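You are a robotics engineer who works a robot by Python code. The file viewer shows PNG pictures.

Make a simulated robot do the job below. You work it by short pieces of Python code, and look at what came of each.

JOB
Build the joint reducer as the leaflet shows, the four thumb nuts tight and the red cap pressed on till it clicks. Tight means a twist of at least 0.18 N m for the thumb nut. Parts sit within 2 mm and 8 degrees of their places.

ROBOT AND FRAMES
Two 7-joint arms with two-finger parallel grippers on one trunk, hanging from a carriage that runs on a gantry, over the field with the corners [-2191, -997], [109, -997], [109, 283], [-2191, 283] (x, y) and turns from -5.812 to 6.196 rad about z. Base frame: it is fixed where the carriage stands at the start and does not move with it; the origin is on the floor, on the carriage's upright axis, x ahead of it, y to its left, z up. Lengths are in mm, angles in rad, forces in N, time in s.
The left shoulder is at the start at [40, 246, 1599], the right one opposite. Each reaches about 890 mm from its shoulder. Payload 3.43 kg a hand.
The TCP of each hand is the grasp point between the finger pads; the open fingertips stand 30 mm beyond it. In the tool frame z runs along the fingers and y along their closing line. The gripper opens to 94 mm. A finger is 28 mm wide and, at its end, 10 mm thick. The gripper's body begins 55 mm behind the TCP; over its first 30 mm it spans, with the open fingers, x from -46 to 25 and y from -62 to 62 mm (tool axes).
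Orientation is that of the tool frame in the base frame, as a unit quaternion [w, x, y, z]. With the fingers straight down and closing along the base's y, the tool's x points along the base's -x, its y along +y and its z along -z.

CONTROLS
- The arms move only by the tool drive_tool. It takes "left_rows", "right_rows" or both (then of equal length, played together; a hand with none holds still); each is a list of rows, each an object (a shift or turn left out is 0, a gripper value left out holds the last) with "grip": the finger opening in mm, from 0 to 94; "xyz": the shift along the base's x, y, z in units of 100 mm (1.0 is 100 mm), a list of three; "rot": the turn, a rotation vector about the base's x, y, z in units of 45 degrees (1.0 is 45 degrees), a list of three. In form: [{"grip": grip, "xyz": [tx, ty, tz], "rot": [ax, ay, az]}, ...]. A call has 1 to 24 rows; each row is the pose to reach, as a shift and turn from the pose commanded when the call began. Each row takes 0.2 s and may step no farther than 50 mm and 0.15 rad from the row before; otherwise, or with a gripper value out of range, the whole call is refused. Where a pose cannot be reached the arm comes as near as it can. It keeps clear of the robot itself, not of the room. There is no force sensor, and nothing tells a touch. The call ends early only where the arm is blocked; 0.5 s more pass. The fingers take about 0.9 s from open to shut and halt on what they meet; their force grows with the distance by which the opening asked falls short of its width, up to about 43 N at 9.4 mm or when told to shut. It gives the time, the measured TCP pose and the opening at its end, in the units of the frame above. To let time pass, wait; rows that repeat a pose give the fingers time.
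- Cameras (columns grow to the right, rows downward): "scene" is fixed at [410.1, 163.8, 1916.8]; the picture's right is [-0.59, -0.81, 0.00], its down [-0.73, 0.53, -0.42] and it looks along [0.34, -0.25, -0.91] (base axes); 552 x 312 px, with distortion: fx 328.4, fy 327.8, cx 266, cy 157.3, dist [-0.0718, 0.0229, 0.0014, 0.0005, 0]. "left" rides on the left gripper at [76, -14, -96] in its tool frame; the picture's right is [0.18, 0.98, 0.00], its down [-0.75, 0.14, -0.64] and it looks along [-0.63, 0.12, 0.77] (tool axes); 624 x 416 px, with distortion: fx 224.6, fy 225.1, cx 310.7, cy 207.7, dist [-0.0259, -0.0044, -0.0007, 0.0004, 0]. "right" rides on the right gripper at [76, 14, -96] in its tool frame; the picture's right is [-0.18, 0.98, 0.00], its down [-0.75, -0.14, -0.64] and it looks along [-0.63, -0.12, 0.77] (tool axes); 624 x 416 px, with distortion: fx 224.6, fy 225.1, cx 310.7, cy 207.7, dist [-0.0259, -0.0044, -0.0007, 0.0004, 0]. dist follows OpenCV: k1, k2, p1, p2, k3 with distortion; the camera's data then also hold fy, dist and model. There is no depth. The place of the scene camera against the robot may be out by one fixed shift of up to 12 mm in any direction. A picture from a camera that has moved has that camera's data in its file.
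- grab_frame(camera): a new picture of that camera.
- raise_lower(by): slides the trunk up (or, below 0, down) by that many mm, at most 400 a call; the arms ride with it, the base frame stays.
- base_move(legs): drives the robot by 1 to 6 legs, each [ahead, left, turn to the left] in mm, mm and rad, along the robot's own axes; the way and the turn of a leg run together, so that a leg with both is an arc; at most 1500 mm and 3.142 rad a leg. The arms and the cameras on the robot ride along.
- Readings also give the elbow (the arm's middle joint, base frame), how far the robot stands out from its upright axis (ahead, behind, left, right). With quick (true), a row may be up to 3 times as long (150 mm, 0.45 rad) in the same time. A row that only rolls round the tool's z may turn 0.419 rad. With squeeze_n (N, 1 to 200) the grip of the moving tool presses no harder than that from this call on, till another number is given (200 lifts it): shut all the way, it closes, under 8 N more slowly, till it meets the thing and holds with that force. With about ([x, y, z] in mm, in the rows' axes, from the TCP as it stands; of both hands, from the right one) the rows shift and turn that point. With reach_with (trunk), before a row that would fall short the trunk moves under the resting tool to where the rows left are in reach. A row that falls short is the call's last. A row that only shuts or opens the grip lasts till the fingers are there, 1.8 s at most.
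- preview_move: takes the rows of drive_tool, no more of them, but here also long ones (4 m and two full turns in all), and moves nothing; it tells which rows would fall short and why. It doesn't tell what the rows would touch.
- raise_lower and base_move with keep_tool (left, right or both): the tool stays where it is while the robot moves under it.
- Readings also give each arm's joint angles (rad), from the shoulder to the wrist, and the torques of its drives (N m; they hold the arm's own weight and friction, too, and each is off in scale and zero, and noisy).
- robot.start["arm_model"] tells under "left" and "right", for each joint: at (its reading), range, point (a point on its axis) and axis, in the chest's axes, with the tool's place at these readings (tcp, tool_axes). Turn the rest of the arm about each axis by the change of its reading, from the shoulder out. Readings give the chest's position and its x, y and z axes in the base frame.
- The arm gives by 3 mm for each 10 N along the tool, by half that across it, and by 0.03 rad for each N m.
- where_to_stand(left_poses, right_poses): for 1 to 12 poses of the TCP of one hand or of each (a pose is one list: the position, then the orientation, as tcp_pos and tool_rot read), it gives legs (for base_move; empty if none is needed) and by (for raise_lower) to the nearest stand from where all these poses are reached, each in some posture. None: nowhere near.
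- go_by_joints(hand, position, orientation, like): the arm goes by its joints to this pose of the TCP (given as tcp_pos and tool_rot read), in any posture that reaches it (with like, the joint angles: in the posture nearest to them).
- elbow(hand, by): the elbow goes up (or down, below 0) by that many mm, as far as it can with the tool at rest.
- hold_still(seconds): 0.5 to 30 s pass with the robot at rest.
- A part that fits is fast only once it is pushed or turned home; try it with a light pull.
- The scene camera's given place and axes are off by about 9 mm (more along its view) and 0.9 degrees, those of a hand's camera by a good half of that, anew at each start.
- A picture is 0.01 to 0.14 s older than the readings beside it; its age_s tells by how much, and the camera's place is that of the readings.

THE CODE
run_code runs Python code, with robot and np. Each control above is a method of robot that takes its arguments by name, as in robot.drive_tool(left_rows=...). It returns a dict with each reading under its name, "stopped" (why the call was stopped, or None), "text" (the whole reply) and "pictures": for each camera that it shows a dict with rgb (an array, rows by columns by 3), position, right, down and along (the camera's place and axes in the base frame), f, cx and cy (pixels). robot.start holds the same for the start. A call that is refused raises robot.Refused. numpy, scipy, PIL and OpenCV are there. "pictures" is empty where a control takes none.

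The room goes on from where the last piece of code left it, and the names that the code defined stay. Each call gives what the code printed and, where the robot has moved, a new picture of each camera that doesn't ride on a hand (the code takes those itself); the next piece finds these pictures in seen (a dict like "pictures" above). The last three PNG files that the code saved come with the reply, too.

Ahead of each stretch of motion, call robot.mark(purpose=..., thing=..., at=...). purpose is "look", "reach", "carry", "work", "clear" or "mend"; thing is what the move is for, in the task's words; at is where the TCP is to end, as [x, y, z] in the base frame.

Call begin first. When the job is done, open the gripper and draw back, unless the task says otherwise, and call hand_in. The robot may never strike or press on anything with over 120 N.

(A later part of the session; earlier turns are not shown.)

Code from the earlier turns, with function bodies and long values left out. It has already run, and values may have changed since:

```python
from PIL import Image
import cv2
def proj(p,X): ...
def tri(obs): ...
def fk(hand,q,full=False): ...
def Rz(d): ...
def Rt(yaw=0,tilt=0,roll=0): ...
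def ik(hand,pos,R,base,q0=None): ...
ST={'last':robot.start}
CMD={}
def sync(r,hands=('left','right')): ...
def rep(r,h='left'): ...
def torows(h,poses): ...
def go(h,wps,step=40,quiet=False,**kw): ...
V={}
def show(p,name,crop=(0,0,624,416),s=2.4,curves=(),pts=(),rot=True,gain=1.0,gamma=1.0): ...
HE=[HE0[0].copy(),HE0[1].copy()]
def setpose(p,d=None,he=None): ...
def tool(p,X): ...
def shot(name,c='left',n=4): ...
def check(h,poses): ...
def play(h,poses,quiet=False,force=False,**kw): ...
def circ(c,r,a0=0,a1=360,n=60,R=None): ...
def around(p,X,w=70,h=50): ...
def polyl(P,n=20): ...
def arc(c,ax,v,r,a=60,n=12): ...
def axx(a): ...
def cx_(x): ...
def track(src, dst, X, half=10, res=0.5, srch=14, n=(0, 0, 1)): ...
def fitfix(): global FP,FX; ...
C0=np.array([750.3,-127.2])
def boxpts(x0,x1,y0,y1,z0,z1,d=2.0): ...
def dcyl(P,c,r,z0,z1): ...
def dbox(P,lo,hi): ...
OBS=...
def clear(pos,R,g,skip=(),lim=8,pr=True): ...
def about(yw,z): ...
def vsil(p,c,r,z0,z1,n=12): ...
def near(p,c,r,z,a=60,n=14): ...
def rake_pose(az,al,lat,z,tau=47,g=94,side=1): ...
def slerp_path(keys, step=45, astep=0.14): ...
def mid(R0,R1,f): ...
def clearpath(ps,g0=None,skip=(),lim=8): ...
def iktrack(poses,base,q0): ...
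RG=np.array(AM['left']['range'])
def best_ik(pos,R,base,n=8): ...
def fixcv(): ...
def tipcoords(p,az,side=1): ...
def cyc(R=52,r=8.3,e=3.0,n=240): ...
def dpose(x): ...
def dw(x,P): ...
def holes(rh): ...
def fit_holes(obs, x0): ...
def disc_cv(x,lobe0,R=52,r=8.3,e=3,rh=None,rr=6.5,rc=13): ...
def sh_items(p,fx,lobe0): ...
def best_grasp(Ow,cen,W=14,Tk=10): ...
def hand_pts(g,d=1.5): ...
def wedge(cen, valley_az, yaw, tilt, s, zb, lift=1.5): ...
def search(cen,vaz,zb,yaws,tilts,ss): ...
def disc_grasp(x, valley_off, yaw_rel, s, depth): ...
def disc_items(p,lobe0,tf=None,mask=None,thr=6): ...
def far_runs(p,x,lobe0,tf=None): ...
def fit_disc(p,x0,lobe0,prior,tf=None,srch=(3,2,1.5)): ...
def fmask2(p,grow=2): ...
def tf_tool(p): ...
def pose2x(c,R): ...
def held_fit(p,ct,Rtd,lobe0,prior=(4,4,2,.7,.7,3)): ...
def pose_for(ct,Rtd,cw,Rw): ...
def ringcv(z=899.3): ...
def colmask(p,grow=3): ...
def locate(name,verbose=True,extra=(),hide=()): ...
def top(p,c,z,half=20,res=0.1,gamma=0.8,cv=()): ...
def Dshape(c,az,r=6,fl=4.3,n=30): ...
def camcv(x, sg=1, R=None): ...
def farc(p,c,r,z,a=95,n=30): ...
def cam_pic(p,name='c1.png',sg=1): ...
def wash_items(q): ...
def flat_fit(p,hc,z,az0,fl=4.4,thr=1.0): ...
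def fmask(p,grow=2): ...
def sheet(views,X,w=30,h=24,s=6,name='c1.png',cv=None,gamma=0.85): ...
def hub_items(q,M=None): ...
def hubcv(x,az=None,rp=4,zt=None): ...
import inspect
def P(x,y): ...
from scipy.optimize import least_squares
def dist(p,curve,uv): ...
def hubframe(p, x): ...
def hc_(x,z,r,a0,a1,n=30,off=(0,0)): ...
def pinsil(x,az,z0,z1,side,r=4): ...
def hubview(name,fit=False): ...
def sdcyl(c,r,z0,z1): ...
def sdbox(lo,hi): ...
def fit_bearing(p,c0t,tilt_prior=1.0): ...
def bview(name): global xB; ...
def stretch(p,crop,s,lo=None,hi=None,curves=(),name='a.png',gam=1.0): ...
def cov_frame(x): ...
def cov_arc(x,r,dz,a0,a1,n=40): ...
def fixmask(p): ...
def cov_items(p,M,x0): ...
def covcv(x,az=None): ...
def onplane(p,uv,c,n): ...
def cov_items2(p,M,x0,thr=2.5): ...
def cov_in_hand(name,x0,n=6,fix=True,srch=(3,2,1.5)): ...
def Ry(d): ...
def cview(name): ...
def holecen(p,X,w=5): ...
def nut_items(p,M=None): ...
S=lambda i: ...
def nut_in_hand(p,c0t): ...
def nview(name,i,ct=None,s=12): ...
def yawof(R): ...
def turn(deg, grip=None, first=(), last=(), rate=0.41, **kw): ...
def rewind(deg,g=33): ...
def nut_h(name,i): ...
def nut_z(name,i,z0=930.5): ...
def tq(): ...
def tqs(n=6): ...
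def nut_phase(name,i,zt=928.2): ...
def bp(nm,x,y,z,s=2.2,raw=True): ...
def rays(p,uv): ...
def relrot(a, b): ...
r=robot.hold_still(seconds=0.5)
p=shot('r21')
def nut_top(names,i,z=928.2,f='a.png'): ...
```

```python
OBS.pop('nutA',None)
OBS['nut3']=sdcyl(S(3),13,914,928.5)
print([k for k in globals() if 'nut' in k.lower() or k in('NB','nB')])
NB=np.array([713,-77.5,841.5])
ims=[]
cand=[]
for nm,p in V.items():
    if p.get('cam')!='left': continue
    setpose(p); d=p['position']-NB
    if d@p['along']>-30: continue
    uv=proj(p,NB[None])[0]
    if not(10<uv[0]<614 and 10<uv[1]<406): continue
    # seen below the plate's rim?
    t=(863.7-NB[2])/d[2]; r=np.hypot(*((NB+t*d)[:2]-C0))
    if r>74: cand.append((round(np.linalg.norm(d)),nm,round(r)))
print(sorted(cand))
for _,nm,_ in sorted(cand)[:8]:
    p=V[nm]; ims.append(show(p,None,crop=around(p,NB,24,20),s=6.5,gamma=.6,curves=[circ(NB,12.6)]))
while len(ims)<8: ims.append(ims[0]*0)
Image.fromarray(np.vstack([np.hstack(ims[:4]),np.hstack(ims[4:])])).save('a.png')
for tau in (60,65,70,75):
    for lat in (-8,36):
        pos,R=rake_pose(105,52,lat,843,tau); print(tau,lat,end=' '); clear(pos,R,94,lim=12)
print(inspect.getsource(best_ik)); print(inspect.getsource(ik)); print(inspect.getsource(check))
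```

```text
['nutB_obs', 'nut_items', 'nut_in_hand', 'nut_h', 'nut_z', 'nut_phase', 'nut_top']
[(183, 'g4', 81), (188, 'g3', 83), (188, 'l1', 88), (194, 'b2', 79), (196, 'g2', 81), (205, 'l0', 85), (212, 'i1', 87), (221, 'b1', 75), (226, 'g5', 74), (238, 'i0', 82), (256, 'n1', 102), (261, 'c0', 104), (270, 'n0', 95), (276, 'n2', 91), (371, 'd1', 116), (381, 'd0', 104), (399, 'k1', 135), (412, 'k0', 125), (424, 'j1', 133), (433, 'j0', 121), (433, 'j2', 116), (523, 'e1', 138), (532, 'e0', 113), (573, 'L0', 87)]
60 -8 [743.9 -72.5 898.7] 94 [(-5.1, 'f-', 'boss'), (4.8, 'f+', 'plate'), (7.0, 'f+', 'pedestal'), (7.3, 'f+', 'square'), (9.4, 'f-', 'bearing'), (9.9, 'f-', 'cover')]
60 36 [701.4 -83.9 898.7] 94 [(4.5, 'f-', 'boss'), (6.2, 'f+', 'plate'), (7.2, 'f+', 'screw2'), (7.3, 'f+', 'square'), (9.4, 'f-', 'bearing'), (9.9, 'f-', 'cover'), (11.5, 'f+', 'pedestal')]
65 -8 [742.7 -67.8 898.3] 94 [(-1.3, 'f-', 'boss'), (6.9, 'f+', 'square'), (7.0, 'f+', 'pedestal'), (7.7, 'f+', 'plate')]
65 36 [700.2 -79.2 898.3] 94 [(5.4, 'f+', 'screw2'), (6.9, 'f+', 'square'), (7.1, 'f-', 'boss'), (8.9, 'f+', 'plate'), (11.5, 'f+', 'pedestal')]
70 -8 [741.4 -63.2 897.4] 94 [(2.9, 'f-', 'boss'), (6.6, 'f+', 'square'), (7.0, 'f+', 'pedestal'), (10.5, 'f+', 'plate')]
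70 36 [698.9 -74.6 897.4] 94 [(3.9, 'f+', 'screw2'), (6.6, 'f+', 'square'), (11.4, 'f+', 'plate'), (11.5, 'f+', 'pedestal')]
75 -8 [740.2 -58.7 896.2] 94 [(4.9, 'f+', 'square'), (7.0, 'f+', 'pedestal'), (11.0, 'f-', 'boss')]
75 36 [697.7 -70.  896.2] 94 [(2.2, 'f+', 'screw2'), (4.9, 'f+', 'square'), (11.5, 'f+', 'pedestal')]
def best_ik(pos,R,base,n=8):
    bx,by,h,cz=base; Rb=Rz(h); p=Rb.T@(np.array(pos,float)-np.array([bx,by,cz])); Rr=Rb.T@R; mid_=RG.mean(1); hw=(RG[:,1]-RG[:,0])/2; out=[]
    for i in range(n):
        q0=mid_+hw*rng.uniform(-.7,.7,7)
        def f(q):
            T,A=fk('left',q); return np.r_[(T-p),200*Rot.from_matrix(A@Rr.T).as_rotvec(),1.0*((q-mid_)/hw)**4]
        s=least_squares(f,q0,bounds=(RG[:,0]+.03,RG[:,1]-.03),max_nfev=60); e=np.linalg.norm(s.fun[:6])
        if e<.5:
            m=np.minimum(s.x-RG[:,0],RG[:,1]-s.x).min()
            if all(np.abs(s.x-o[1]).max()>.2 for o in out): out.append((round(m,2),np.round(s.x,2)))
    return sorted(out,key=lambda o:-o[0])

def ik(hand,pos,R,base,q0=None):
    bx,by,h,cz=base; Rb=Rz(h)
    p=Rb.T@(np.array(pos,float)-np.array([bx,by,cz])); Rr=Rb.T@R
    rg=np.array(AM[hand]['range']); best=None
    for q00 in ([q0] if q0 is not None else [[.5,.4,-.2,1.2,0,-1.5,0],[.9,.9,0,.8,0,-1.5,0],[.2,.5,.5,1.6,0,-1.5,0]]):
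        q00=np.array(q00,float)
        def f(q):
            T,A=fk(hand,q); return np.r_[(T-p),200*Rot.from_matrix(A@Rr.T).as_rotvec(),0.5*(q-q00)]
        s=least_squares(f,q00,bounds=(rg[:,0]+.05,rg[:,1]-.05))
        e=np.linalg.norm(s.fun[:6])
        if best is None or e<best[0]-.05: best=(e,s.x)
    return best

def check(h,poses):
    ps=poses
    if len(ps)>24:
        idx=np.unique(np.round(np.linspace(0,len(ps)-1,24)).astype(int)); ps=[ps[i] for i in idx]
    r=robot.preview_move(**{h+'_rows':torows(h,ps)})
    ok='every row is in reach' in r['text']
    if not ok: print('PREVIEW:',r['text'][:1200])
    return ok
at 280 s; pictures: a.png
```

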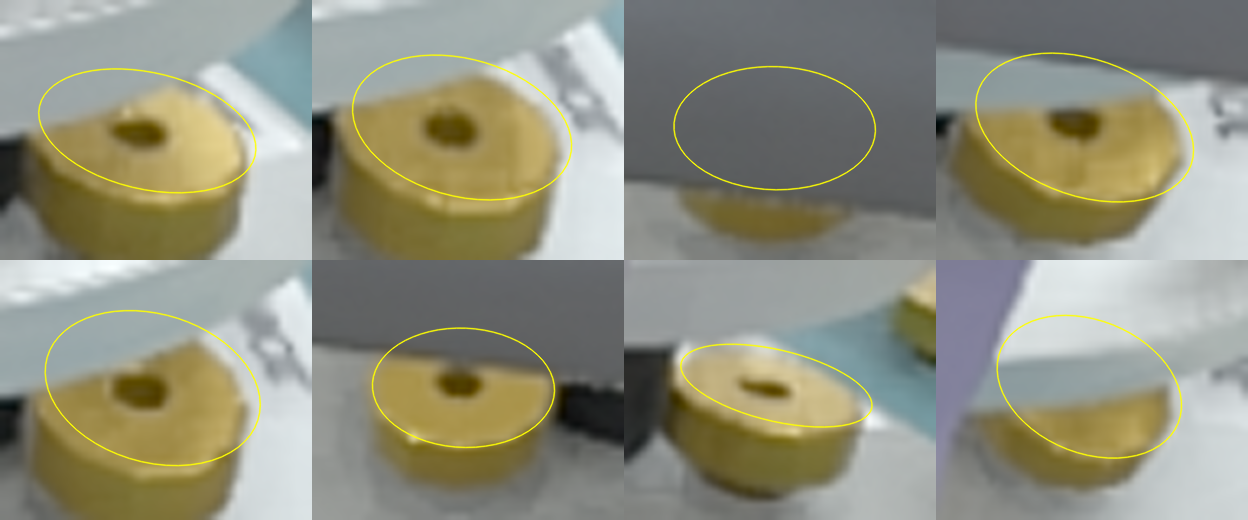

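```python
obs=[]
for nm in ['g4','g3','b2','g2','l0','i1']:
    p=V[nm]; uv=holecen(p,NB+[1,0,0],4); obs.append((p,*uv))
X,res=tri(obs); print(X,res)
NB=np.r_[X[:2],841.3]; d=NB[:2]-C0; print(np.hypot(*d),np.degrees(np.arctan2(d[1],d[0])))
def slant_pose(N,az,alpha,m=2.0,zlow=830.0,g=36):
    # hand comes from azimuth az, alpha above the horizontal; the tip face passes m beyond the nut's centre at mid head height
    R=Rt(az+180,90-alpha); a=np.radians(alpha); u=axx(az)
    along=-m+(N[2]-4-zlow)*np.tan(a)          # of the lower tip corner
    corner=np.r_[N[:2],zlow]+along*u
    return corner-R@np.array([-14,0,29.8]),R
for az in (127,135,145):
  for alpha in (15,18,21):
    pos,R=slant_pose(NB,az,alpha,m=0.5,zlow=828.8); print(az,alpha,end=' '); clear(pos,R,33,lim=7)
base=(104.4,-224.5,np.degrees(-1.6035),1368.8)
pos,R=rake_pose(105,52,-8,844,73); print(best_ik(pos,R,base))
pos,R=slant_pose(NB,130,18); print(best_ik(pos,R,base))
pos,R=slant_pose(np.array([686,-85,841.3]),147,30); print(best_ik(pos,R,base))
print(RG)
```

```text
[714.53921615 -76.97986481 841.25948673] [array([0.1, 0.3]), array([0.1, 0.5]), array([ 0.9, -0.5]), array([0.1, 0.5]), array([ 0.3, -0.8]), array([-0.4,  0.3])]
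61.6514042059376 125.45393034891529
127 15 [694.  -49.7 823. ] 33 [(-18.9, 'cam', 'table'), (-17.3, 'f+', 'table'), (-17.3, 'f-', 'table'), (-12.6, 'body', 'table'), (-4.2, 'body', 'boardL'), (-4.0, 'f-', 'square'), (-3.9, 'f+', 'square'), (-1.5, 'f-', 'screw2'), (4.1, 'f+', 'boardL')]
127 18 [693.5 -49.1 824.7] 33 [(-19.0, 'cam', 'table'), (-16.9, 'f+', 'table'), (-16.9, 'f-', 'table'), (-6.1, 'body', 'table'), (-4.2, 'body', 'boardL'), (-3.9, 'f-', 'square'), (-3.8, 'f+', 'square'), (-1.5, 'f-', 'screw2'), (3.5, 'f+', 'boardL'), (6.3, 'cam', 'boardL')]
127 21 [693.1 -48.5 826.4] 33 [(-19.2, 'cam', 'table'), (-16.4, 'f+', 'table'), (-16.4, 'f-', 'table'), (-4.0, 'f-', 'square'), (-3.9, 'f+', 'square'), (-3.8, 'body', 'boardL'), (-1.3, 'f-', 'screw2'), (-0.1, 'cam', 'boardL'), (0.5, 'body', 'table'), (5.6, 'f+', 'boardL')]
135 15 [690.4 -52.8 823. ] 33 [(-18.9, 'cam', 'table'), (-17.3, 'f+', 'table'), (-17.3, 'f-', 'table'), (-12.6, 'body', 'table'), (-4.1, 'body', 'boardL'), (-4.0, 'f-', 'square'), (-3.9, 'f+', 'square'), (1.8, 'f-', 'screw2')]
135 18 [689.8 -52.3 824.7] 33 [(-19.0, 'cam', 'table'), (-16.9, 'f+', 'table'), (-16.9, 'f-', 'table'), (-6.1, 'body', 'table'), (-4.2, 'body', 'boardL'), (-3.9, 'f-', 'square'), (-3.8, 'f+', 'square'), (1.8, 'f-', 'screw2')]
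135 21 [689.4 -51.8 826.4] 33 [(-19.2, 'cam', 'table'), (-16.4, 'f+', 'table'), (-16.4, 'f-', 'table'), (-4.0, 'f-', 'square'), (-3.9, 'f+', 'square'), (-3.8, 'body', 'boardL'), (0.5, 'body', 'table'), (1.8, 'f-', 'screw2')]
145 15 [686.5 -57.4 823. ] 33 [(-18.9, 'cam', 'table'), (-17.3, 'f+', 'table'), (-17.3, 'f-', 'table'), (-12.6, 'body', 'table'), (-4.1, 'body', 'boardL'), (-4.0, 'f-', 'square'), (-3.9, 'f+', 'square')]
145 18 [685.9 -56.9 824.7] 33 [(-19.0, 'cam', 'table'), (-16.9, 'f+', 'table'), (-16.9, 'f-', 'table'), (-6.1, 'body', 'table'), (-4.2, 'body', 'boardL'), (-3.9, 'f-', 'square'), (-3.8, 'f+', 'square')]
145 21 [685.4 -56.6 826.4] 33 [(-18.9, 'cam', 'table'), (-16.4, 'f+', 'table'), (-16.4, 'f-', 'table'), (-4.0, 'f-', 'square'), (-3.9, 'f+', 'square'), (-3.8, 'body', 'boardL'), (0.5, 'body', 'table')]
[(np.float64(0.11), array([-1.04,  0.48,  0.65,  0.45, -1.  ,  1.57,  1.41])), (np.float64(0.03), array([-1.12,  0.3 ,  0.52,  0.77,  0.49,  1.41,  2.72]))]
[(np.float64(0.29), array([-0.86,  0.02,  1.29,  0.75, -1.  ,  0.95, -0.13])), (np.float64(0.23), array([-0.92, -0.02,  1.13,  0.89, -0.69,  1.  ,  0.14])), (np.float64(0.18), array([-0.97,  0.17,  0.23,  0.7 ,  1.07,  0.93,  1.55]))]
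[(np.float64(0.06), array([-0.45, -0.35,  2.02,  1.34, -1.13,  0.11, -0.04]))]
[[-1.15192  2.96706]
 [-0.40143  2.56563]
 [-2.56563  2.56563]
 [ 0.03491  2.51327]
 [-1.46608  1.46608]
 [-2.00713  2.00713]
 [-3.00197  3.00197]]
at 280 s; pictures: none, as the robot has not moved
```

```python
def slant_pose(N,az,alpha,m=2.0,zlow=830.0):
    R=Rt(az,-(90-alpha)); a=np.radians(alpha); u=axx(az)
    along=-m+(N[2]-4-zlow)*np.tan(a)
    corner=np.r_[N[:2],zlow]+along*u
    return corner-R@np.array([-14,0,29.8]),R
for az in (125,135,145):
  for alpha in (15,18,21):
    pos,R=slant_pose(NB,az,alpha,m=0.5,zlow=828.8); print(az,alpha,end=' '); clear(pos,R,33,lim=7)
for alpha in (25,30,35):
    pos,R=slant_pose(np.array([686,-85,841.3]),147,alpha,m=3,zlow=831); print(alpha,end=' '); clear(pos,R,35,lim=9)
for base in [(104.4,-224.5,-91.9,1368.8),(104.4,0,-91.9,1368.8),(104.4,150,-91.9,1368.8),(104.4,150,-91.9,1200),(104.4,0,-45,1250),(0,0,-45,1250)]:
    print(base)
    pos,R=rake_pose(105,52,-8,844,73); print(' rake',best_ik(pos,R,base,6)[:2])
    pos,R=slant_pose(NB,130,18); print(' direct',best_ik(pos,R,base,6)[:2])
    pos,R=slant_pose(np.array([686,-85,841.3]),147,30); print(' after',best_ik(pos,R,base,6)[:2])
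```

```text
125 15 [699.1 -54.9 850. ] 33 [(-4.2, 'body', 'boardL'), (0.8, 'body', 'table'), (1.4, 'f+', 'plate'), (1.4, 'f-', 'plate'), (1.7, 'f+', 'square'), (1.7, 'f-', 'square'), (3.3, 'f+', 'screw2')]
125 18 [699.5 -55.5 851.3] 33 [(-2.9, 'body', 'boardL'), (0.3, 'f-', 'plate'), (0.5, 'f+', 'plate'), (1.7, 'f+', 'square'), (1.7, 'f-', 'square'), (4.4, 'f+', 'screw2'), (5.6, 'body', 'table')]
125 21 [699.9 -56.  852.5] 33 [(-0.4, 'f+', 'plate'), (-0.4, 'f-', 'plate'), (1.7, 'f+', 'square'), (1.7, 'f-', 'square'), (1.8, 'body', 'boardL'), (5.4, 'f+', 'screw2')]
135 15 [695.5 -57.9 850. ] 33 [(-4.2, 'body', 'boardL'), (0.8, 'body', 'table'), (0.9, 'f+', 'plate'), (1.7, 'f+', 'square'), (1.7, 'f-', 'square'), (1.9, 'f-', 'plate'), (5.1, 'f+', 'screw2')]
135 18 [696.  -58.4 851.3] 33 [(-2.9, 'body', 'boardL'), (-0.1, 'f+', 'plate'), (1.0, 'f-', 'plate'), (1.7, 'f+', 'square'), (1.7, 'f-', 'square'), (5.6, 'body', 'table'), (6.2, 'f+', 'screw2')]
135 21 [696.5 -58.9 852.5] 33 [(-1.2, 'f+', 'plate'), (0.3, 'f-', 'plate'), (1.7, 'f+', 'square'), (1.7, 'f-', 'square'), (1.8, 'body', 'boardL')]
145 15 [692.5 -61.5 850. ] 33 [(-4.2, 'body', 'boardL'), (0.3, 'f+', 'plate'), (0.8, 'body', 'table'), (1.7, 'f+', 'square'), (1.7, 'f-', 'square'), (2.4, 'f-', 'plate')]
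145 18 [693.  -61.9 851.3] 33 [(-2.9, 'body', 'boardL'), (-1.1, 'f+', 'plate'), (1.5, 'f-', 'plate'), (1.7, 'f+', 'square'), (1.7, 'f-', 'square'), (5.6, 'body', 'table'), (6.5, 'f+', 'pedestal')]
145 21 [693.6 -62.3 852.5] 33 [(-1.9, 'f+', 'plate'), (1.0, 'f-', 'plate'), (1.7, 'f+', 'square'), (1.7, 'f-', 'square'), (1.8, 'body', 'boardL'), (5.6, 'f+', 'pedestal')]
25 [668.4 -73.5 856.3] 35 [(1.9, 'f+', 'plate'), (2.1, 'f-', 'plate'), (3.9, 'f+', 'square'), (3.9, 'f-', 'square'), (4.3, 'f-', 'screw2')]
30 [669.7 -74.4 858. ] 35 [(1.0, 'f+', 'plate'), (1.1, 'f-', 'plate'), (3.9, 'f+', 'square'), (3.9, 'f-', 'square'), (4.6, 'f-', 'screw2')]
35 [671.1 -75.3 859.6] 35 [(-0.6, 'f+', 'plate'), (-0.5, 'f-', 'plate'), (3.9, 'f+', 'square'), (3.9, 'f-', 'square'), (4.7, 'f-', 'screw2')]
(104.4, -224.5, -91.9, 1368.8)
 rake [(np.float64(0.1), array([-1.05,  0.47,  0.67,  0.48, -0.97,  1.55,  1.44])), (np.float64(0.03), array([-0.81,  0.36,  0.63,  0.26,  1.08,  1.75, -2.97]))]
 direct [(np.float64(0.05), array([-1.1 , -0.04,  0.77,  1.14,  0.04,  0.98, -2.4 ]))]
 after [(np.float64(0.03), array([ 0.05,  0.9 , -2.44,  1.53, -0.64, -1.98,  1.15])), (np.float64(0.03), array([-1.12, -0.32,  0.92,  1.57, -0.13,  0.42, -2.47]))]
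(104.4, 0, -91.9, 1368.8)
 rake [(np.float64(0.39), array([-0.77,  0.08,  1.28,  1.33, -1.03,  0.55,  1.65]))]
 direct [(np.float64(0.04), array([-0.17, -0.25,  1.95,  1.46, -1.23,  0.01,  2.97])), (np.float64(0.03), array([-1.12,  0.59, -0.17,  1.49,  1.12,  0.1 , -1.91]))]
 after [(np.float64(0.11), array([-1.05, -0.07,  0.47,  1.89,  0.37, -0.11, -2.45])), (np.float64(0.09), array([ 0.33, -0.31,  2.4 ,  1.8 , -1.2 , -0.46,  2.9 ]))]
(104.4, 150, -91.9, 1368.8)
 rake [(np.float64(0.32), array([-0.83,  0.25,  0.8 ,  1.55, -0.36,  0.42,  2.07])), (np.float64(0.05), array([-1.1 ,  0.67,  0.27,  1.54,  0.49,  0.39,  2.61]))]
 direct [(np.float64(0.27), array([-0.88,  0.35,  0.22,  1.65,  0.58,  0.05, -2.35])), (np.float64(0.17), array([-0.7 ,  0.99, -0.69,  1.52,  1.3 , -0.41, -1.87]))]
 after [(np.float64(0.36), array([-0.79,  0.8 , -0.32,  1.8 ,  1.1 , -0.71, -2.11])), (np.float64(0.12), array([-0.43,  1.14, -0.99,  1.76,  1.35, -0.97, -1.86]))]
(104.4, 150, -91.9, 1200)
 rake [(np.float64(0.44), array([-0.62,  0.08,  1.4 ,  1.97, -1.02,  0.08,  2.18]))]
 direct [(np.float64(0.06), array([ 1.2 ,  0.25,  2.32,  2.18,  0.83, -1.94,  0.33]))]
 after [(np.float64(0.14), array([ 1.71,  0.53,  2.42,  2.36,  0.99, -1.54, -0.25])), (np.float64(0.14), array([-0.9 ,  0.09,  0.5 ,  2.37,  0.47, -0.77, -2.68]))]
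(104.4, 0, -45, 1250)
 rake [(np.float64(0.6), array([-0.25,  0.58,  0.41,  1.73, -0.86,  0.1 ,  2.08]))]
 direct [(np.float64(0.59), array([ 0.2 ,  1.28, -1.24,  1.93,  0.77, -0.32, -2.09])), (np.float64(0.57), array([-0.24,  1.17, -0.66,  1.94,  0.59, -0.26, -2.2 ]))]
 after [(np.float64(0.41), array([ 0.14,  1.16, -1.09,  2.1 ,  0.77, -0.86, -2.21])), (np.float64(0.41), array([ 0.4 ,  1.2 , -1.4 ,  2.1 ,  0.82, -0.89, -2.14]))]
(0, 0, -45, 1250)
 rake [(np.float64(0.7), array([ 0.04,  0.83,  0.13,  1.33, -0.77,  0.31,  2.12])), (np.float64(0.31), array([ 0.17,  0.58,  0.47,  1.23, -1.15,  0.04,  1.83]))]
 direct [(np.float64(0.86), array([ 0.44,  1.28, -1.3 ,  1.65,  0.56, -0.19, -1.86])), (np.float64(0.85), array([ 0.13,  1.22, -0.89,  1.66,  0.45, -0.15, -1.95]))]
 after [(np.float64(0.64), array([ 0.97,  1.27, -1.82,  1.88,  0.4 , -0.76, -1.62])), (np.float64(0.63), array([-0.11,  1.01, -0.44,  1.88,  0.2 , -0.69, -2.07]))]
at 280 s; pictures: none, as the robot has not moved
```

```python
for nm in ('h0','h1','g4','i1'):
    p=V[nm]; print(nm,np.round(p['tcp']),p['q'],p['chest'][0],np.round(np.degrees(np.arctan2(p['chest'][1][0][1],p['chest'][1][0][0]))))
pos,R=rake_pose(97,49.5,-8,844,73); print(pos)
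for by in (-50,50,150,250):
  for h in (-91.9,-70):
    base=(104.4,by,h,1368.8); print(base,[(float(m),list(map(float,q))) for m,q in best_ik(pos,R,base,14)[:4]])
from scipy.spatial.transform import Rotation as Rot
def quat(R): q=Rot.from_matrix(R).as_quat(); return [float(q[3]),float(q[0]),float(q[1]),float(q[2])]
p2,R2=rake_pose(97,49.5,40,844,73); p3,R3=rake_pose(97,110,-8,862,73)
r=robot.where_to_stand(left_poses=[[*map(float,pos),*quat(R)],[*map(float,p2),*quat(R2)],[*map(float,p3),*quat(R3)]]); print(r['text'])
```

```text
h0 [ 827. -124.  914.] [ 0.644  1.176 -2.039  0.34  -0.623  1.716  1.323] [102.9, -86.2, 1369.0] -78.0
h1 [ 801. -136.  894.] [ 0.679  1.203 -1.969  0.485 -0.801  1.566  1.183] [102.7, -87.4, 1368.7] -78.0
g4 [741. -63. 911.] [ 1.133  1.283 -1.862  1.295 -0.483  0.724  0.559] [104.1, 49.0, 1368.6] -57.0
i1 [798. -46. 867.] [ 1.089  1.681 -2.58   1.26   0.283  0.679  0.888] [103.3, -85.9, 1372.1] -78.0
[750.38617367 -62.25775587 897.71747467]
(104.4, -50, -91.9, 1368.8) [(0.23, [-0.93, 0.29, 1.11, 1.07, -1.08, 0.86, 1.53]), (0.03, [-1.08, 0.76, -0.33, 0.91, 1.41, 0.65, -2.97])]
(104.4, -50, -70, 1368.8) [(0.47, [-0.68, 0.49, 0.83, 1.28, -0.98, 0.62, 1.68]), (0.13, [-1.02, 1.01, -0.01, 1.35, 0.63, 0.74, 2.73])]
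(104.4, 50, -91.9, 1368.8) [(0.39, [-0.76, 0.23, 1.16, 1.27, -1.03, 0.58, 1.65])]
(104.4, 50, -70, 1368.8) [(0.57, [-0.52, 0.46, 0.74, 1.37, -0.9, 0.41, 1.76]), (0.36, [-0.79, 0.78, 0.3, 1.46, -0.11, 0.6, 2.27]), (0.04, [2.68, 1.86, 2.33, 1.35, 0.96, 0.38, 2.96])]
(104.4, 150, -91.9, 1368.8) [(0.52, [-0.6, 0.24, 1.11, 1.35, -0.95, 0.38, 1.72]), (0.05, [-1.1, 0.84, 0.12, 1.41, 0.66, 0.5, 2.77])]
(104.4, 150, -70, 1368.8) [(0.65, [-0.32, 0.45, 0.6, 1.36, -0.82, 0.26, 1.79]), (0.39, [-0.48, 1.07, -0.29, 1.43, 0.35, 0.41, 2.61]), (0.15, [0.92, 0.06, 2.04, 1.38, 0.67, -1.85, -1.25])]
(104.4, 250, -91.9, 1368.8) [(0.6, [-0.42, 0.29, 1.01, 1.34, -0.86, 0.22, 1.75]), (0.6, [-0.55, 0.37, 0.84, 1.39, -0.64, 0.33, 1.91]), (0.28, [-0.87, 0.8, 0.24, 1.42, 0.31, 0.41, 2.58]), (0.15, [0.85, 0.36, 2.25, 1.35, 0.8, -1.85, -1.35])]
(104.4, 250, -70, 1368.8) [(0.83, [-0.19, 0.73, 0.02, 1.32, -0.27, 0.3, 2.17]), (0.71, [-0.08, 0.43, 0.46, 1.25, -0.76, 0.13, 1.75]), (0.54, [-0.15, 0.93, -0.34, 1.33, 0.09, 0.32, 2.46]), (0.37, [1.09, 0.01, 2.2, 1.32, 0.21, -1.61, -0.92])]
legs: [[-150.0, 0.0, 0.0]]
by: -100.0
at 280 s; pictures: scene
```

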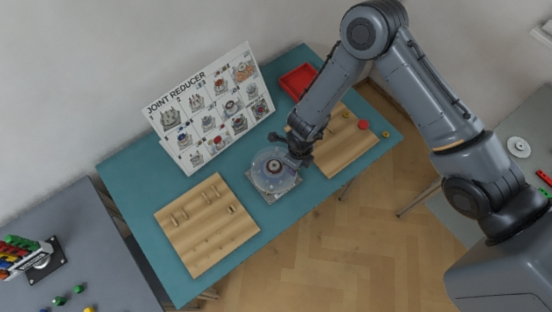

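```python
def track(poses,base,q,k=0.25):
    bx,by,h,cz=base; Rb_=Rz(h); mid_=RG.mean(1); hw=(RG[:,1]-RG[:,0])/2; out=[]
    for pos,R,_ in poses:
        p=Rb_.T@(np.array(pos,float)-np.array([bx,by,cz])); Rr=Rb_.T@R; q0=np.array(q,float)
        def f(x):
            T,A=fk('left',x); return np.r_[(T-p),200*Rot.from_matrix(A@Rr.T).as_rotvec(),1.0*(x-q0),k*((x-mid_)/hw)**3]
        s=least_squares(f,np.clip(q0,RG[:,0]+.031,RG[:,1]-.031),bounds=(RG[:,0]+.03,RG[:,1]-.03),max_nfev=40); q=s.x
        T,A,P=fk('left',q,True); P=P@Rb_.T+np.array([bx,by,cz])
        out.append((q,np.linalg.norm(s.fun[:6]),P))
    return out
q_now=np.array(ST['last']['left_joint angles'])
for by,h in ((150,-91.9),(100,-70),(180,-70),(100,-57)):
    base=(104.4,by,h,1368.8)
    # hand rides with the base
    dR=Rz(h+91.9); c=np.array([104.4,by,0])+dR@(np.r_[S(3),985]-np.array([104.4,-224.5,0])); Rv=dR@Rt(-165,0)
    pE,RE=rake_pose(97,105,-8,866,73); p1,R1=rake_pose(97,49.5,-8,844,73); p2,R2=rake_pose(97,49.5,40,844,73)
    ps=slerp_path([(c,Rv,None),((c+pE)/2+[0,20,30],mid(Rv,RE,.6),None),(pE,RE,None)])+[(p1,R1,None),(p2,R2,None)]
    o=track(ps,base,q_now)
    print(base,np.round(c),len(ps),'maxerr',round(max(a[1] for a in o),1))
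    for i in (len(o)//3,2*len(o)//3,-3,-2,-1): print('   ',np.round(o[i][0],2),'elbow',np.round(o[i][2][3]),'wrist',np.round(o[i][2][5]))
```

```text
(104.4, 150, -91.9, 1368.8) [701. 198. 985.] 24 maxerr 48.3
    [ 0.74  2.03 -2.47  1.56  0.57  0.95  1.32] elbow [ 665.  198. 1449.] wrist [ 808.  232. 1128.]
    [ 1.65  2.47 -2.52  1.48  0.02  1.04  1.92] elbow [ 581.  347. 1324.] wrist [ 781.  239. 1042.]
    [ 1.9   2.54 -2.54  1.53  0.01  0.66  2.46] elbow [ 565.  340. 1257.] wrist [ 753.  162. 1004.]
    [ 2.12  2.54 -2.54  1.44 -0.16  0.61  2.34] elbow [ 564.  311. 1207.] wrist [758. 111. 977.]
    [ 2.02  2.54 -2.54  1.61 -0.16  0.5   2.37] elbow [ 564.  325. 1228.] wrist [726.  98. 998.]
(104.4, 100, -70, 1368.8) [640. 368. 985.] 22 maxerr 52.2
    [ 0.34  2.   -1.99  1.7   0.34  0.86  1.2 ] elbow [ 633.  304. 1472.] wrist [ 748.  354. 1136.]
    [ 1.43  2.06 -2.54  1.59  0.27  0.94  2.06] elbow [ 588.  389. 1363.] wrist [ 755.  297. 1057.]
    [ 2.42  2.54 -2.54  1.51 -0.61  0.51  2.02] elbow [ 490.  367. 1151.] wrist [731. 175. 982.]
    [ 2.69  2.54 -2.54  1.31 -0.88  0.42  1.85] elbow [ 513.  305. 1116.] wrist [761. 125. 970.]
    [ 2.56  2.54 -2.54  1.51 -0.84  0.36  1.96] elbow [ 502.  335. 1130.] wrist [733. 123. 995.]
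(104.4, 180, -70, 1368.8) [640. 448. 985.] 22 maxerr 0.1
    [ 0.32  2.01 -1.9   1.74  0.29  0.83  1.21] elbow [ 634.  379. 1476.] wrist [ 748.  410. 1136.]
    [ 1.22  1.86 -2.5   1.62  0.61  0.79  2.29] elbow [ 631.  418. 1372.] wrist [ 755.  323. 1057.]
    [ 0.07  1.37 -1.32  1.46  0.93  0.21  2.97] elbow [ 660.  324. 1271.] wrist [721. 173. 975.]
    [ 0.18  1.24 -1.28  1.34  0.78  0.22  2.95] elbow [ 653.  302. 1235.] wrist [728. 118. 953.]
    [ 0.16  1.25 -1.29  1.48  0.8   0.13  2.85] elbow [ 653.  306. 1236.] wrist [681. 112. 953.]
(104.4, 100, -57, 1368.8) [566. 481. 985.] 21 maxerr 0.0
    [ 0.24  2.01 -1.74  1.79  0.14  0.82  1.2 ] elbow [ 583.  403. 1479.] wrist [ 692.  432. 1135.]
    [ 0.81  1.68 -2.11  1.62  0.68  0.74  2.42] elbow [ 607.  401. 1364.] wrist [ 725.  313. 1048.]
    [ 0.66  1.3  -1.89  1.42  0.89  0.3   2.97] elbow [ 635.  320. 1269.] wrist [721. 173. 975.]
    [ 0.64  1.17 -1.79  1.3   0.8   0.29  2.97] elbow [ 634.  288. 1236.] wrist [728. 118. 953.]
    [ 0.62  1.19 -1.8   1.46  0.8   0.2   2.86] elbow [ 633.  296. 1240.] wrist [681. 112. 953.]
at 280 s; pictures: none, as the robot has not moved
```

```python
for by,h,cz in ((50,-91.9,1368.8),(150,-91.9,1368.8),(230,-91.9,1368.8),(50,-70,1368.8),(120,-70,1368.8),(30,-57,1368.8),(150,-91.9,1270),(120,-70,1270)):
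    base=(104.4,by,h,cz)
    dR=Rz(h+91.9); c=np.array([104.4,by,0])+dR@(np.r_[S(3),985+cz-1368.8+(100 if cz<1300 else 0)]-np.array([104.4,-224.5,0])); Rv=dR@Rt(-165,0)
    pE,RE=rake_pose(97,105,-8,866,73,94,-1); p1,R1=rake_pose(97,49.5,-8,844,73,94,-1); p2,R2=rake_pose(97,49.5,40,844,73,94,-1)
    ps=slerp_path([(c,Rv,None),((c+pE)/2+[0,20,30],mid(Rv,RE,.6),None),(pE,RE,None)])+[(p1,R1,None),(p2,R2,None)]
    o=track(ps,base,q_now)
    print(base,np.round(c),len(ps),'maxerr',round(max(a[1] for a in o),1))
    for i in (len(o)//2,-3,-2,-1): print('   ',np.round(o[i][0],2),'elbow',np.round(o[i][2][3]),'wrist',np.round(o[i][2][5]))
```

```text
(104.4, 50, -91.9, 1368.8) [701.  98. 985.] 12 maxerr 88.9
    [ 0.24  1.72 -2.54  1.75  1.44 -0.02  0.06] elbow [ 688.   24. 1396.] wrist [ 707.  160. 1124.]
    [ 0.4   1.58 -2.54  1.59  1.44 -0.15  0.09] elbow [ 689.    9. 1346.] wrist [ 719.  101. 1057.]
    [-0.96  1.06 -0.68  1.12  1.44  0.25  0.1 ] elbow [ 640.  128. 1245.] wrist [728. 118. 953.]
    [-1.01  1.09 -0.68  1.33  1.44  0.21 -0.07] elbow [ 644.  128. 1256.] wrist [681. 112. 953.]
(104.4, 150, -91.9, 1368.8) [701. 198. 985.] 12 maxerr 37.4
    [ 0.37  1.72 -2.54  1.74  1.44 -0.03  0.04] elbow [ 688.  127. 1391.] wrist [ 706.  228. 1103.]
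    [-0.99  1.22 -0.71  1.31  1.44  0.12  0.04] elbow [ 663.  192. 1274.] wrist [721. 173. 975.]
    [-0.83  1.2  -0.7   1.26  1.27  0.14  0.02] elbow [ 661.  180. 1256.] wrist [728. 118. 953.]
    [-0.85  1.22 -0.72  1.44  1.29  0.07 -0.12] elbow [ 663.  177. 1261.] wrist [681. 112. 953.]
(104.4, 230, -91.9, 1368.8) [701. 278. 985.] 12 maxerr 3.9
    [ 0.36  1.72 -2.38  1.75  1.38 -0.05  0.03] elbow [ 688.  202. 1387.] wrist [ 707.  262. 1084.]
    [-0.65  1.35 -1.    1.36  1.36 -0.03  0.05] elbow [ 675.  219. 1279.] wrist [721. 173. 975.]
    [-0.5   1.29 -0.96  1.27  1.18  0.03  0.04] elbow [ 669.  213. 1256.] wrist [728. 118. 953.]
    [-0.5   1.3  -0.97  1.44  1.19 -0.04 -0.1 ] elbow [ 670.  211. 1259.] wrist [681. 112. 953.]
(104.4, 50, -70, 1368.8) [640. 318. 985.] 13 maxerr 0.0
    [ 0.3   1.82 -2.21  1.8   1.18  0.22 -0.07] elbow [ 652.  244. 1419.] wrist [ 669.  289. 1100.]
    [ 0.32  1.37 -2.04  1.31  1.43  0.14  0.03] elbow [ 662.  193. 1275.] wrist [721. 173. 975.]
    [ 0.39  1.3  -1.98  1.26  1.29  0.13  0.03] elbow [ 661.  175. 1256.] wrist [728. 118. 953.]
    [ 0.38  1.32 -1.98  1.44  1.28  0.1  -0.13] elbow [ 662.  179. 1262.] wrist [681. 112. 953.]
(104.4, 120, -70, 1368.8) [640. 388. 985.] 14 maxerr 0.0
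    [ 0.3   1.79 -2.04  1.84  1.09  0.18 -0.11] elbow [ 656.  308. 1410.] wrist [ 677.  297. 1082.]
    [ 0.38  1.39 -1.88  1.41  1.2   0.16 -0.06] elbow [ 666.  256. 1281.] wrist [721. 173. 975.]
    [ 0.44  1.29 -1.83  1.31  1.08  0.15 -0.05] elbow [ 663.  233. 1254.] wrist [728. 118. 953.]
    [ 0.43  1.3  -1.83  1.48  1.08  0.08 -0.18] elbow [ 663.  236. 1257.] wrist [681. 112. 953.]
(104.4, 30, -57, 1368.8) [566. 411. 985.] 14 maxerr 0.0
    [ 0.28  1.8  -1.9   1.83  0.95  0.31 -0.17] elbow [ 603.  333. 1412.] wrist [ 647.  304. 1081.]
    [ 0.39  1.37 -1.72  1.39  1.    0.4  -0.14] elbow [ 624.  280. 1275.] wrist [721. 173. 975.]
    [ 0.46  1.26 -1.69  1.31  0.89  0.37 -0.16] elbow [ 625.  254. 1246.] wrist [728. 118. 953.]
    [ 0.44  1.28 -1.71  1.47  0.9   0.29 -0.28] elbow [ 624.  261. 1252.] wrist [681. 112. 953.]
(104.4, 150, -91.9, 1270) [701. 198. 986.] 12 maxerr 5.5
    [ 0.59  2.23 -2.47  1.98  1.07  0.32 -0.06] elbow [ 633.  220. 1416.] wrist [ 706.  238. 1095.]
    [ 1.58  2.51 -2.54  1.8   0.47  0.53 -0.43] elbow [ 573.  356. 1242.] wrist [721. 173. 975.]
    [ 1.76  2.47 -2.54  1.75  0.31  0.46 -0.5 ] elbow [ 582.  339. 1197.] wrist [728. 118. 953.]
    [ 1.75  2.54 -2.54  1.9   0.25  0.38 -0.59] elbow [ 565.  354. 1196.] wrist [685. 111. 959.]
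(104.4, 120, -70, 1270) [640. 388. 986.] 14 maxerr 0.0
    [ 0.33  2.13 -1.97  2.07  0.94  0.3  -0.11] elbow [ 613.  328. 1412.] wrist [ 677.  297. 1083.]
    [ 0.49  1.7  -1.85  1.76  1.03  0.21 -0.14] elbow [ 664.  296. 1278.] wrist [721. 173. 975.]
    [ 0.55  1.59 -1.78  1.69  0.91  0.16 -0.15] elbow [ 671.  276. 1246.] wrist [728. 118. 953.]
    [ 0.53  1.59 -1.79  1.83  0.93  0.08 -0.26] elbow [ 670.  278. 1247.] wrist [681. 112. 953.]
at 280 s; pictures: none, as the robot has not moved
```

```python
import types
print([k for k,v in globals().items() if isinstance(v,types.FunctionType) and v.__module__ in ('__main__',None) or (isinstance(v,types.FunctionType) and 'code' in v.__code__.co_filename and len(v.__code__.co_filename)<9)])
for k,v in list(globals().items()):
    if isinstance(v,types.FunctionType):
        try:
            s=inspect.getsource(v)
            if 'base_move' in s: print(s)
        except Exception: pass
import linecache
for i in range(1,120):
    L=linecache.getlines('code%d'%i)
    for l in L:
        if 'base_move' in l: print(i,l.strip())
for lat in (-8,15,40):
    pos,R=rake_pose(97,49.5,lat,844,73,94,-1); clear(pos,R,94,lim=12)
d=NB[:2]-C0; print(d@axx(97)[:2],d@axx(187)[:2])
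```

```text
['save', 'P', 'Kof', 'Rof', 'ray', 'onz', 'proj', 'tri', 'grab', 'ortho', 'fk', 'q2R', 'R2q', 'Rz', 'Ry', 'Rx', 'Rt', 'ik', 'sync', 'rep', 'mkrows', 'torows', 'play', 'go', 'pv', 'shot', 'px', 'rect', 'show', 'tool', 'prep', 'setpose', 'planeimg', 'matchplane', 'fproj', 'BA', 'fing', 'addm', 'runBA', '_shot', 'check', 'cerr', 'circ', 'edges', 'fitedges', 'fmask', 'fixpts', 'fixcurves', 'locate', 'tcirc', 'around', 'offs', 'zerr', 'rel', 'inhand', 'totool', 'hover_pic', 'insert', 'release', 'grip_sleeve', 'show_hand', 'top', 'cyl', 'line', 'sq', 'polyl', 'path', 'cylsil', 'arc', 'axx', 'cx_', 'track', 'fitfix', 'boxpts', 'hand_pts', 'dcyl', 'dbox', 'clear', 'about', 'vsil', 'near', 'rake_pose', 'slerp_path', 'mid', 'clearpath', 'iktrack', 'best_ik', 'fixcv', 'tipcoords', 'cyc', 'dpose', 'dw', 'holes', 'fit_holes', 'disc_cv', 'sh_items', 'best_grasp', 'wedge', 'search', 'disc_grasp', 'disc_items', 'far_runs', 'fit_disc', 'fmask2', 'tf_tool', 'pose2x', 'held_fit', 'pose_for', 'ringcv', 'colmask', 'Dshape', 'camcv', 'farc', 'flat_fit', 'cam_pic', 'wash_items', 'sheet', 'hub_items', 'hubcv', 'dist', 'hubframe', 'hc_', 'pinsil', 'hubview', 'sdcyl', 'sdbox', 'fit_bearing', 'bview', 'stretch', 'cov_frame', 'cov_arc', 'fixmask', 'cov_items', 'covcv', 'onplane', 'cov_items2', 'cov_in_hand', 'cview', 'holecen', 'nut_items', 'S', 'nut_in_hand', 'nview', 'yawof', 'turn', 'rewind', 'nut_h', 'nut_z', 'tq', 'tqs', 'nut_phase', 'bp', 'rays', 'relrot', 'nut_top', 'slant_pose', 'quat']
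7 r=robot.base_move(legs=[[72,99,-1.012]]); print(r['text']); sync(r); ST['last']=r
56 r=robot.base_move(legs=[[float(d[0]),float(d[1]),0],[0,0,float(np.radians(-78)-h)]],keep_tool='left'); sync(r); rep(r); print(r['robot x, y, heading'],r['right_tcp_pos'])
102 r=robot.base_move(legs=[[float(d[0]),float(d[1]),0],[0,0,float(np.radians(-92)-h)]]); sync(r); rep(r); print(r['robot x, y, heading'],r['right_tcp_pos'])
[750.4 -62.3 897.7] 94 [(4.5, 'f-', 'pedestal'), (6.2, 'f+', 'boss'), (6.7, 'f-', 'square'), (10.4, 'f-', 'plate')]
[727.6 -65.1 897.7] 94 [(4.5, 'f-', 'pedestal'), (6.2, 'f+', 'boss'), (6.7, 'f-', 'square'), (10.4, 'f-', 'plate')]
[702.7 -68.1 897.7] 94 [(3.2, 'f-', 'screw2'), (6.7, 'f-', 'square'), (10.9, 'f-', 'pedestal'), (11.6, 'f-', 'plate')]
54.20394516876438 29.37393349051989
at 280 s; pictures: none, as the robot has not moved
```

```python
robot.mark(purpose='clear',thing='thumb nut',at=[702.0,-165.0,990.0])
c0=CMD['left'][0].copy(); R0=CMD['left'][1]
go('left',[(c0+[0,0,22],R0,34,22),(c0+[2,14,42],R0,60,25)])
robot.mark(purpose='reach',thing='thumb nut under the plate',at=[750.0,-62.0,898.0])
x,y,h=ST['last']['robot x, y, heading']
d=Rz(-np.degrees(h))@np.array([104-x,30-y,0])
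r=robot.base_move(legs=[[float(d[0]),float(d[1]),0],[0,0,float(np.radians(-57)-h)]],keep_tool='left'); sync(r); ST['last']=r; rep(r); print(r['robot x, y, heading'],r['right_tcp_pos'],r['stopped'])
print(r['text'][-300:])
```

```text
t 280.5 tcp [701.6, -162.8, 992.4] err [-3.4 -0.4  0.2] roterr [ 0.01 -0.11  0.06] gap 60.3 q [ 0.    2.12 -1.99  2.05  0.36  0.1   0.11] chest [102.4, -224.9, 1370.2] stopped None
t 291.5 tcp [702.7, -158.7, 991.2] err [0. 0. 0.] roterr [0. 0. 0.] gap 60.3 q [-1.13  2.39  0.43  1.66 -0.73  0.26  0.53] chest [103.8, 33.3, 1369.4] stopped None
[106.6, 32.6, -1.0] [164.3, -477.9, 884.4] None
 0.04]
right_elbow: [-47.0, -183.4, 1036.8]
trunk travel left (down, up): [-523.0, 258.0]
robot x, y, heading: [106.6, 32.6, -1.0]
stands out: [542.0, 94.0, 549.0, 304.0]
chest position: [103.8, 33.3, 1369.4]
chest axes: [[0.5415, -0.8407, -0.0001], [0.8407, 0.5415, 0.0001], [-0.0001, -0.0001, 1.0]]
at 291 s; pictures: scene
```

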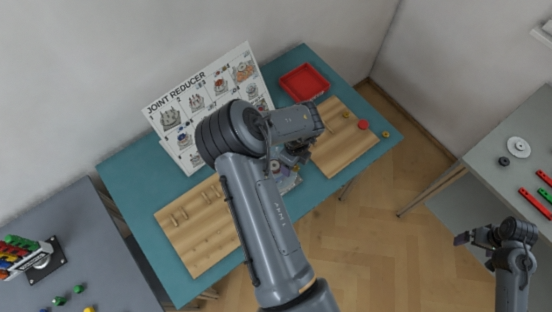

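```python
c0=CMD['left'][0].copy(); R0=CMD['left'][1]
pE,RE=rake_pose(97,100,-6,859.5,73,94,-1); p1,R1=rake_pose(97,49.5,-6,844,73,94,-1); p2,R2=rake_pose(97,49.5,32.7,844,73,94,-1)
keys=[(c0,R0,60),(np.array([725,-70,1000.]),mid(R0,RE,.35),85),(pE+[-3,22,42],mid(R0,RE,.85),94),(pE+[0,8,10],RE,94),(pE,RE,94)]
ps=slerp_path(keys,step=36)
for q in ps: print(np.round(q[0]),end=' ')
print(); clearpath(ps,60,lim=14)
print(robot.preview_move(left_rows=torows('left',ps+[(p1,R1,None),(p2,R2,None)]))['text'])
base=(103.8,33.3,-57.2,1369.4)
o=track(ps+[(p1,R1,None),(p2,R2,None)],base,ST['last']['left_joint angles'])
for a in o[::2]: print(np.round(a[0],2),round(a[1],1),np.round(a[2][3]))
```

```text
[ 711. -129.  997.] [ 718. -101.  999.] [ 724.  -77. 1000.] [728. -55. 999.] [731. -32. 993.] [734. -12. 983.] [737.   3. 970.] [739.  10. 956.] [741.   5. 940.] [742. -12. 913.] 
every row is in reach
[-1.01  2.21  0.35  1.79 -0.65  0.12  0.43] 0.0 [ 661.  112. 1456.]
[-0.65  1.82  0.05  1.93 -0.52 -0.03  0.09] 0.0 [ 650.  246. 1418.]
[-0.34  1.9  -0.64  1.95  0.13  0.05 -0.05] 0.0 [ 637.  265. 1446.]
[-0.36  1.75 -0.87  1.8   0.58  0.2  -0.18] 0.0 [ 634.  289. 1398.]
[-0.34  1.47 -0.88  1.55  0.78  0.42 -0.26] 0.0 [ 613.  315. 1307.]
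[-0.09  1.22 -0.89  1.37  0.57  0.49 -0.39] 0.0 [ 597.  295. 1229.]
at 291 s; pictures: scene
```

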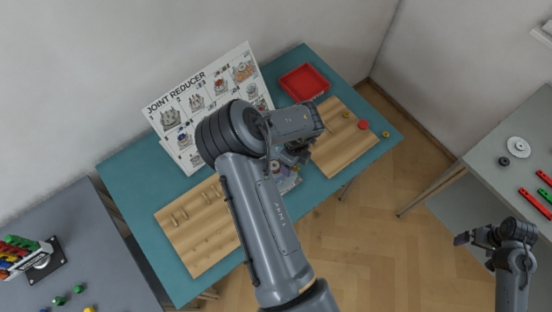

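```python
ps2=ps[:-1]+[(pE+[0,4,4],RE,94),(pE,RE,94)]
play('left',ps2)
p=shot('s1'); locate('s1')
print('tip',tipcoords(p,97,-1))
tipc=lambda p:[tool(p,[[-14,-p['gap']/2,29.6],[14,-p['gap']/2,29.6],[14,-p['gap']/2-10,29.6],[-14,-p['gap']/2-10,29.6],[-14,-p['gap']/2,29.6]])]
show(p,'a.png',s=2.2,curves=fixcv()+[(circ(NB,12.6),(255,0,0))]+tipc(p))
```

```text
t 294.4 tcp [742.6, -14.5, 913.7] err [ 0.4 -2.1  0.5] roterr [-0.2  -0.15 -0.05] gap 92.3 q [-0.15  1.33 -1.    1.42  0.78  0.49 -0.28] chest [104.9, 33.6, 1367.7] stopped None
locate s1 [ 1.4   0.76 -1.57] n [50, 67] med 0.21 true tcp [744.38 -12.74 913.07] cmd err [ 2.13 -0.36 -0.15]
tip [ 99.   -8.1 860.2]
at 294 s; pictures: scene, a.png
```

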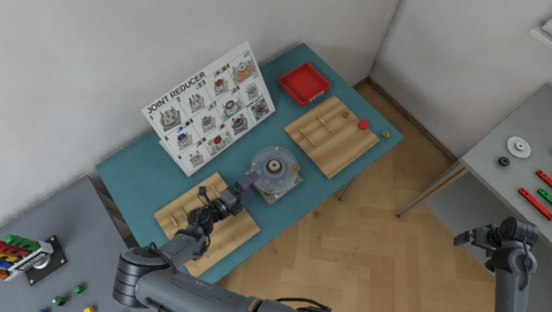

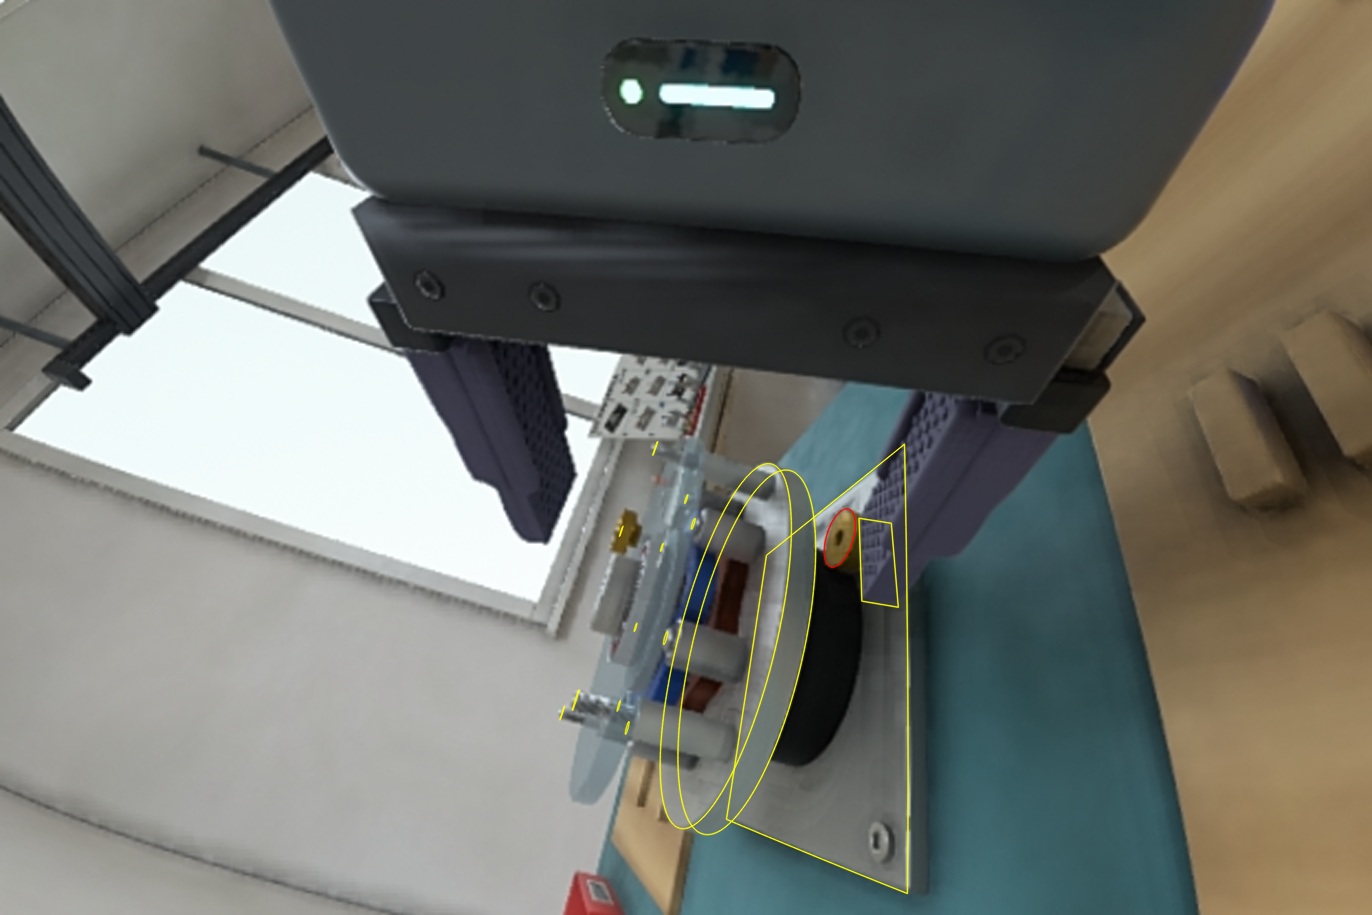

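```python
p=V['s1']
a=show(p,None,crop=(190,30,390,240),s=5.5,gamma=.8); Image.fromarray(np.rot90(a,-1).copy()).save('c1.png')
corr=axx(97)*0.8+axx(187)*1.5+np.array([0,0,-0.3])
pm,_=rake_pose(97,68,-6,848,73,94,-1); p1,_=rake_pose(97,51,-6,844,73,94,-1)
go('left',[(pm+corr,RE,None,18),(p1+corr,RE,None,7)])
p=shot('s2'); locate('s2')
print('tip',tipcoords(p,97,-1))
a=show(p,None,crop=(150,60,330,240),s=6,gamma=.7,curves=fixcv()+[(circ(NB,12.6),(255,0,0)),(circ([*C0,827],45),(0,255,255))]+tipc(p)); Image.fromarray(np.rot90(a,-1).copy()).save('b.png')
```

```text
t 295.8 tcp [745.8, -60.9, 898.5] err [-0.8 -0.5  1.1] roterr [-0.05 -0.07  0.04] gap 92.3 q [-0.04  1.24 -1.    1.38  0.63  0.47 -0.35] chest [104.6, 33.6, 1367.7] stopped None
locate s2 [ 1.47 -0.77 -1.37] n [37, 63] med 0.15 true tcp [747.19 -60.92 897.28] cmd err [ 0.56 -0.51 -0.14]
tip [ 51.   -5.  844.4]
at 296 s; pictures: scene, c1.png, b.png
```

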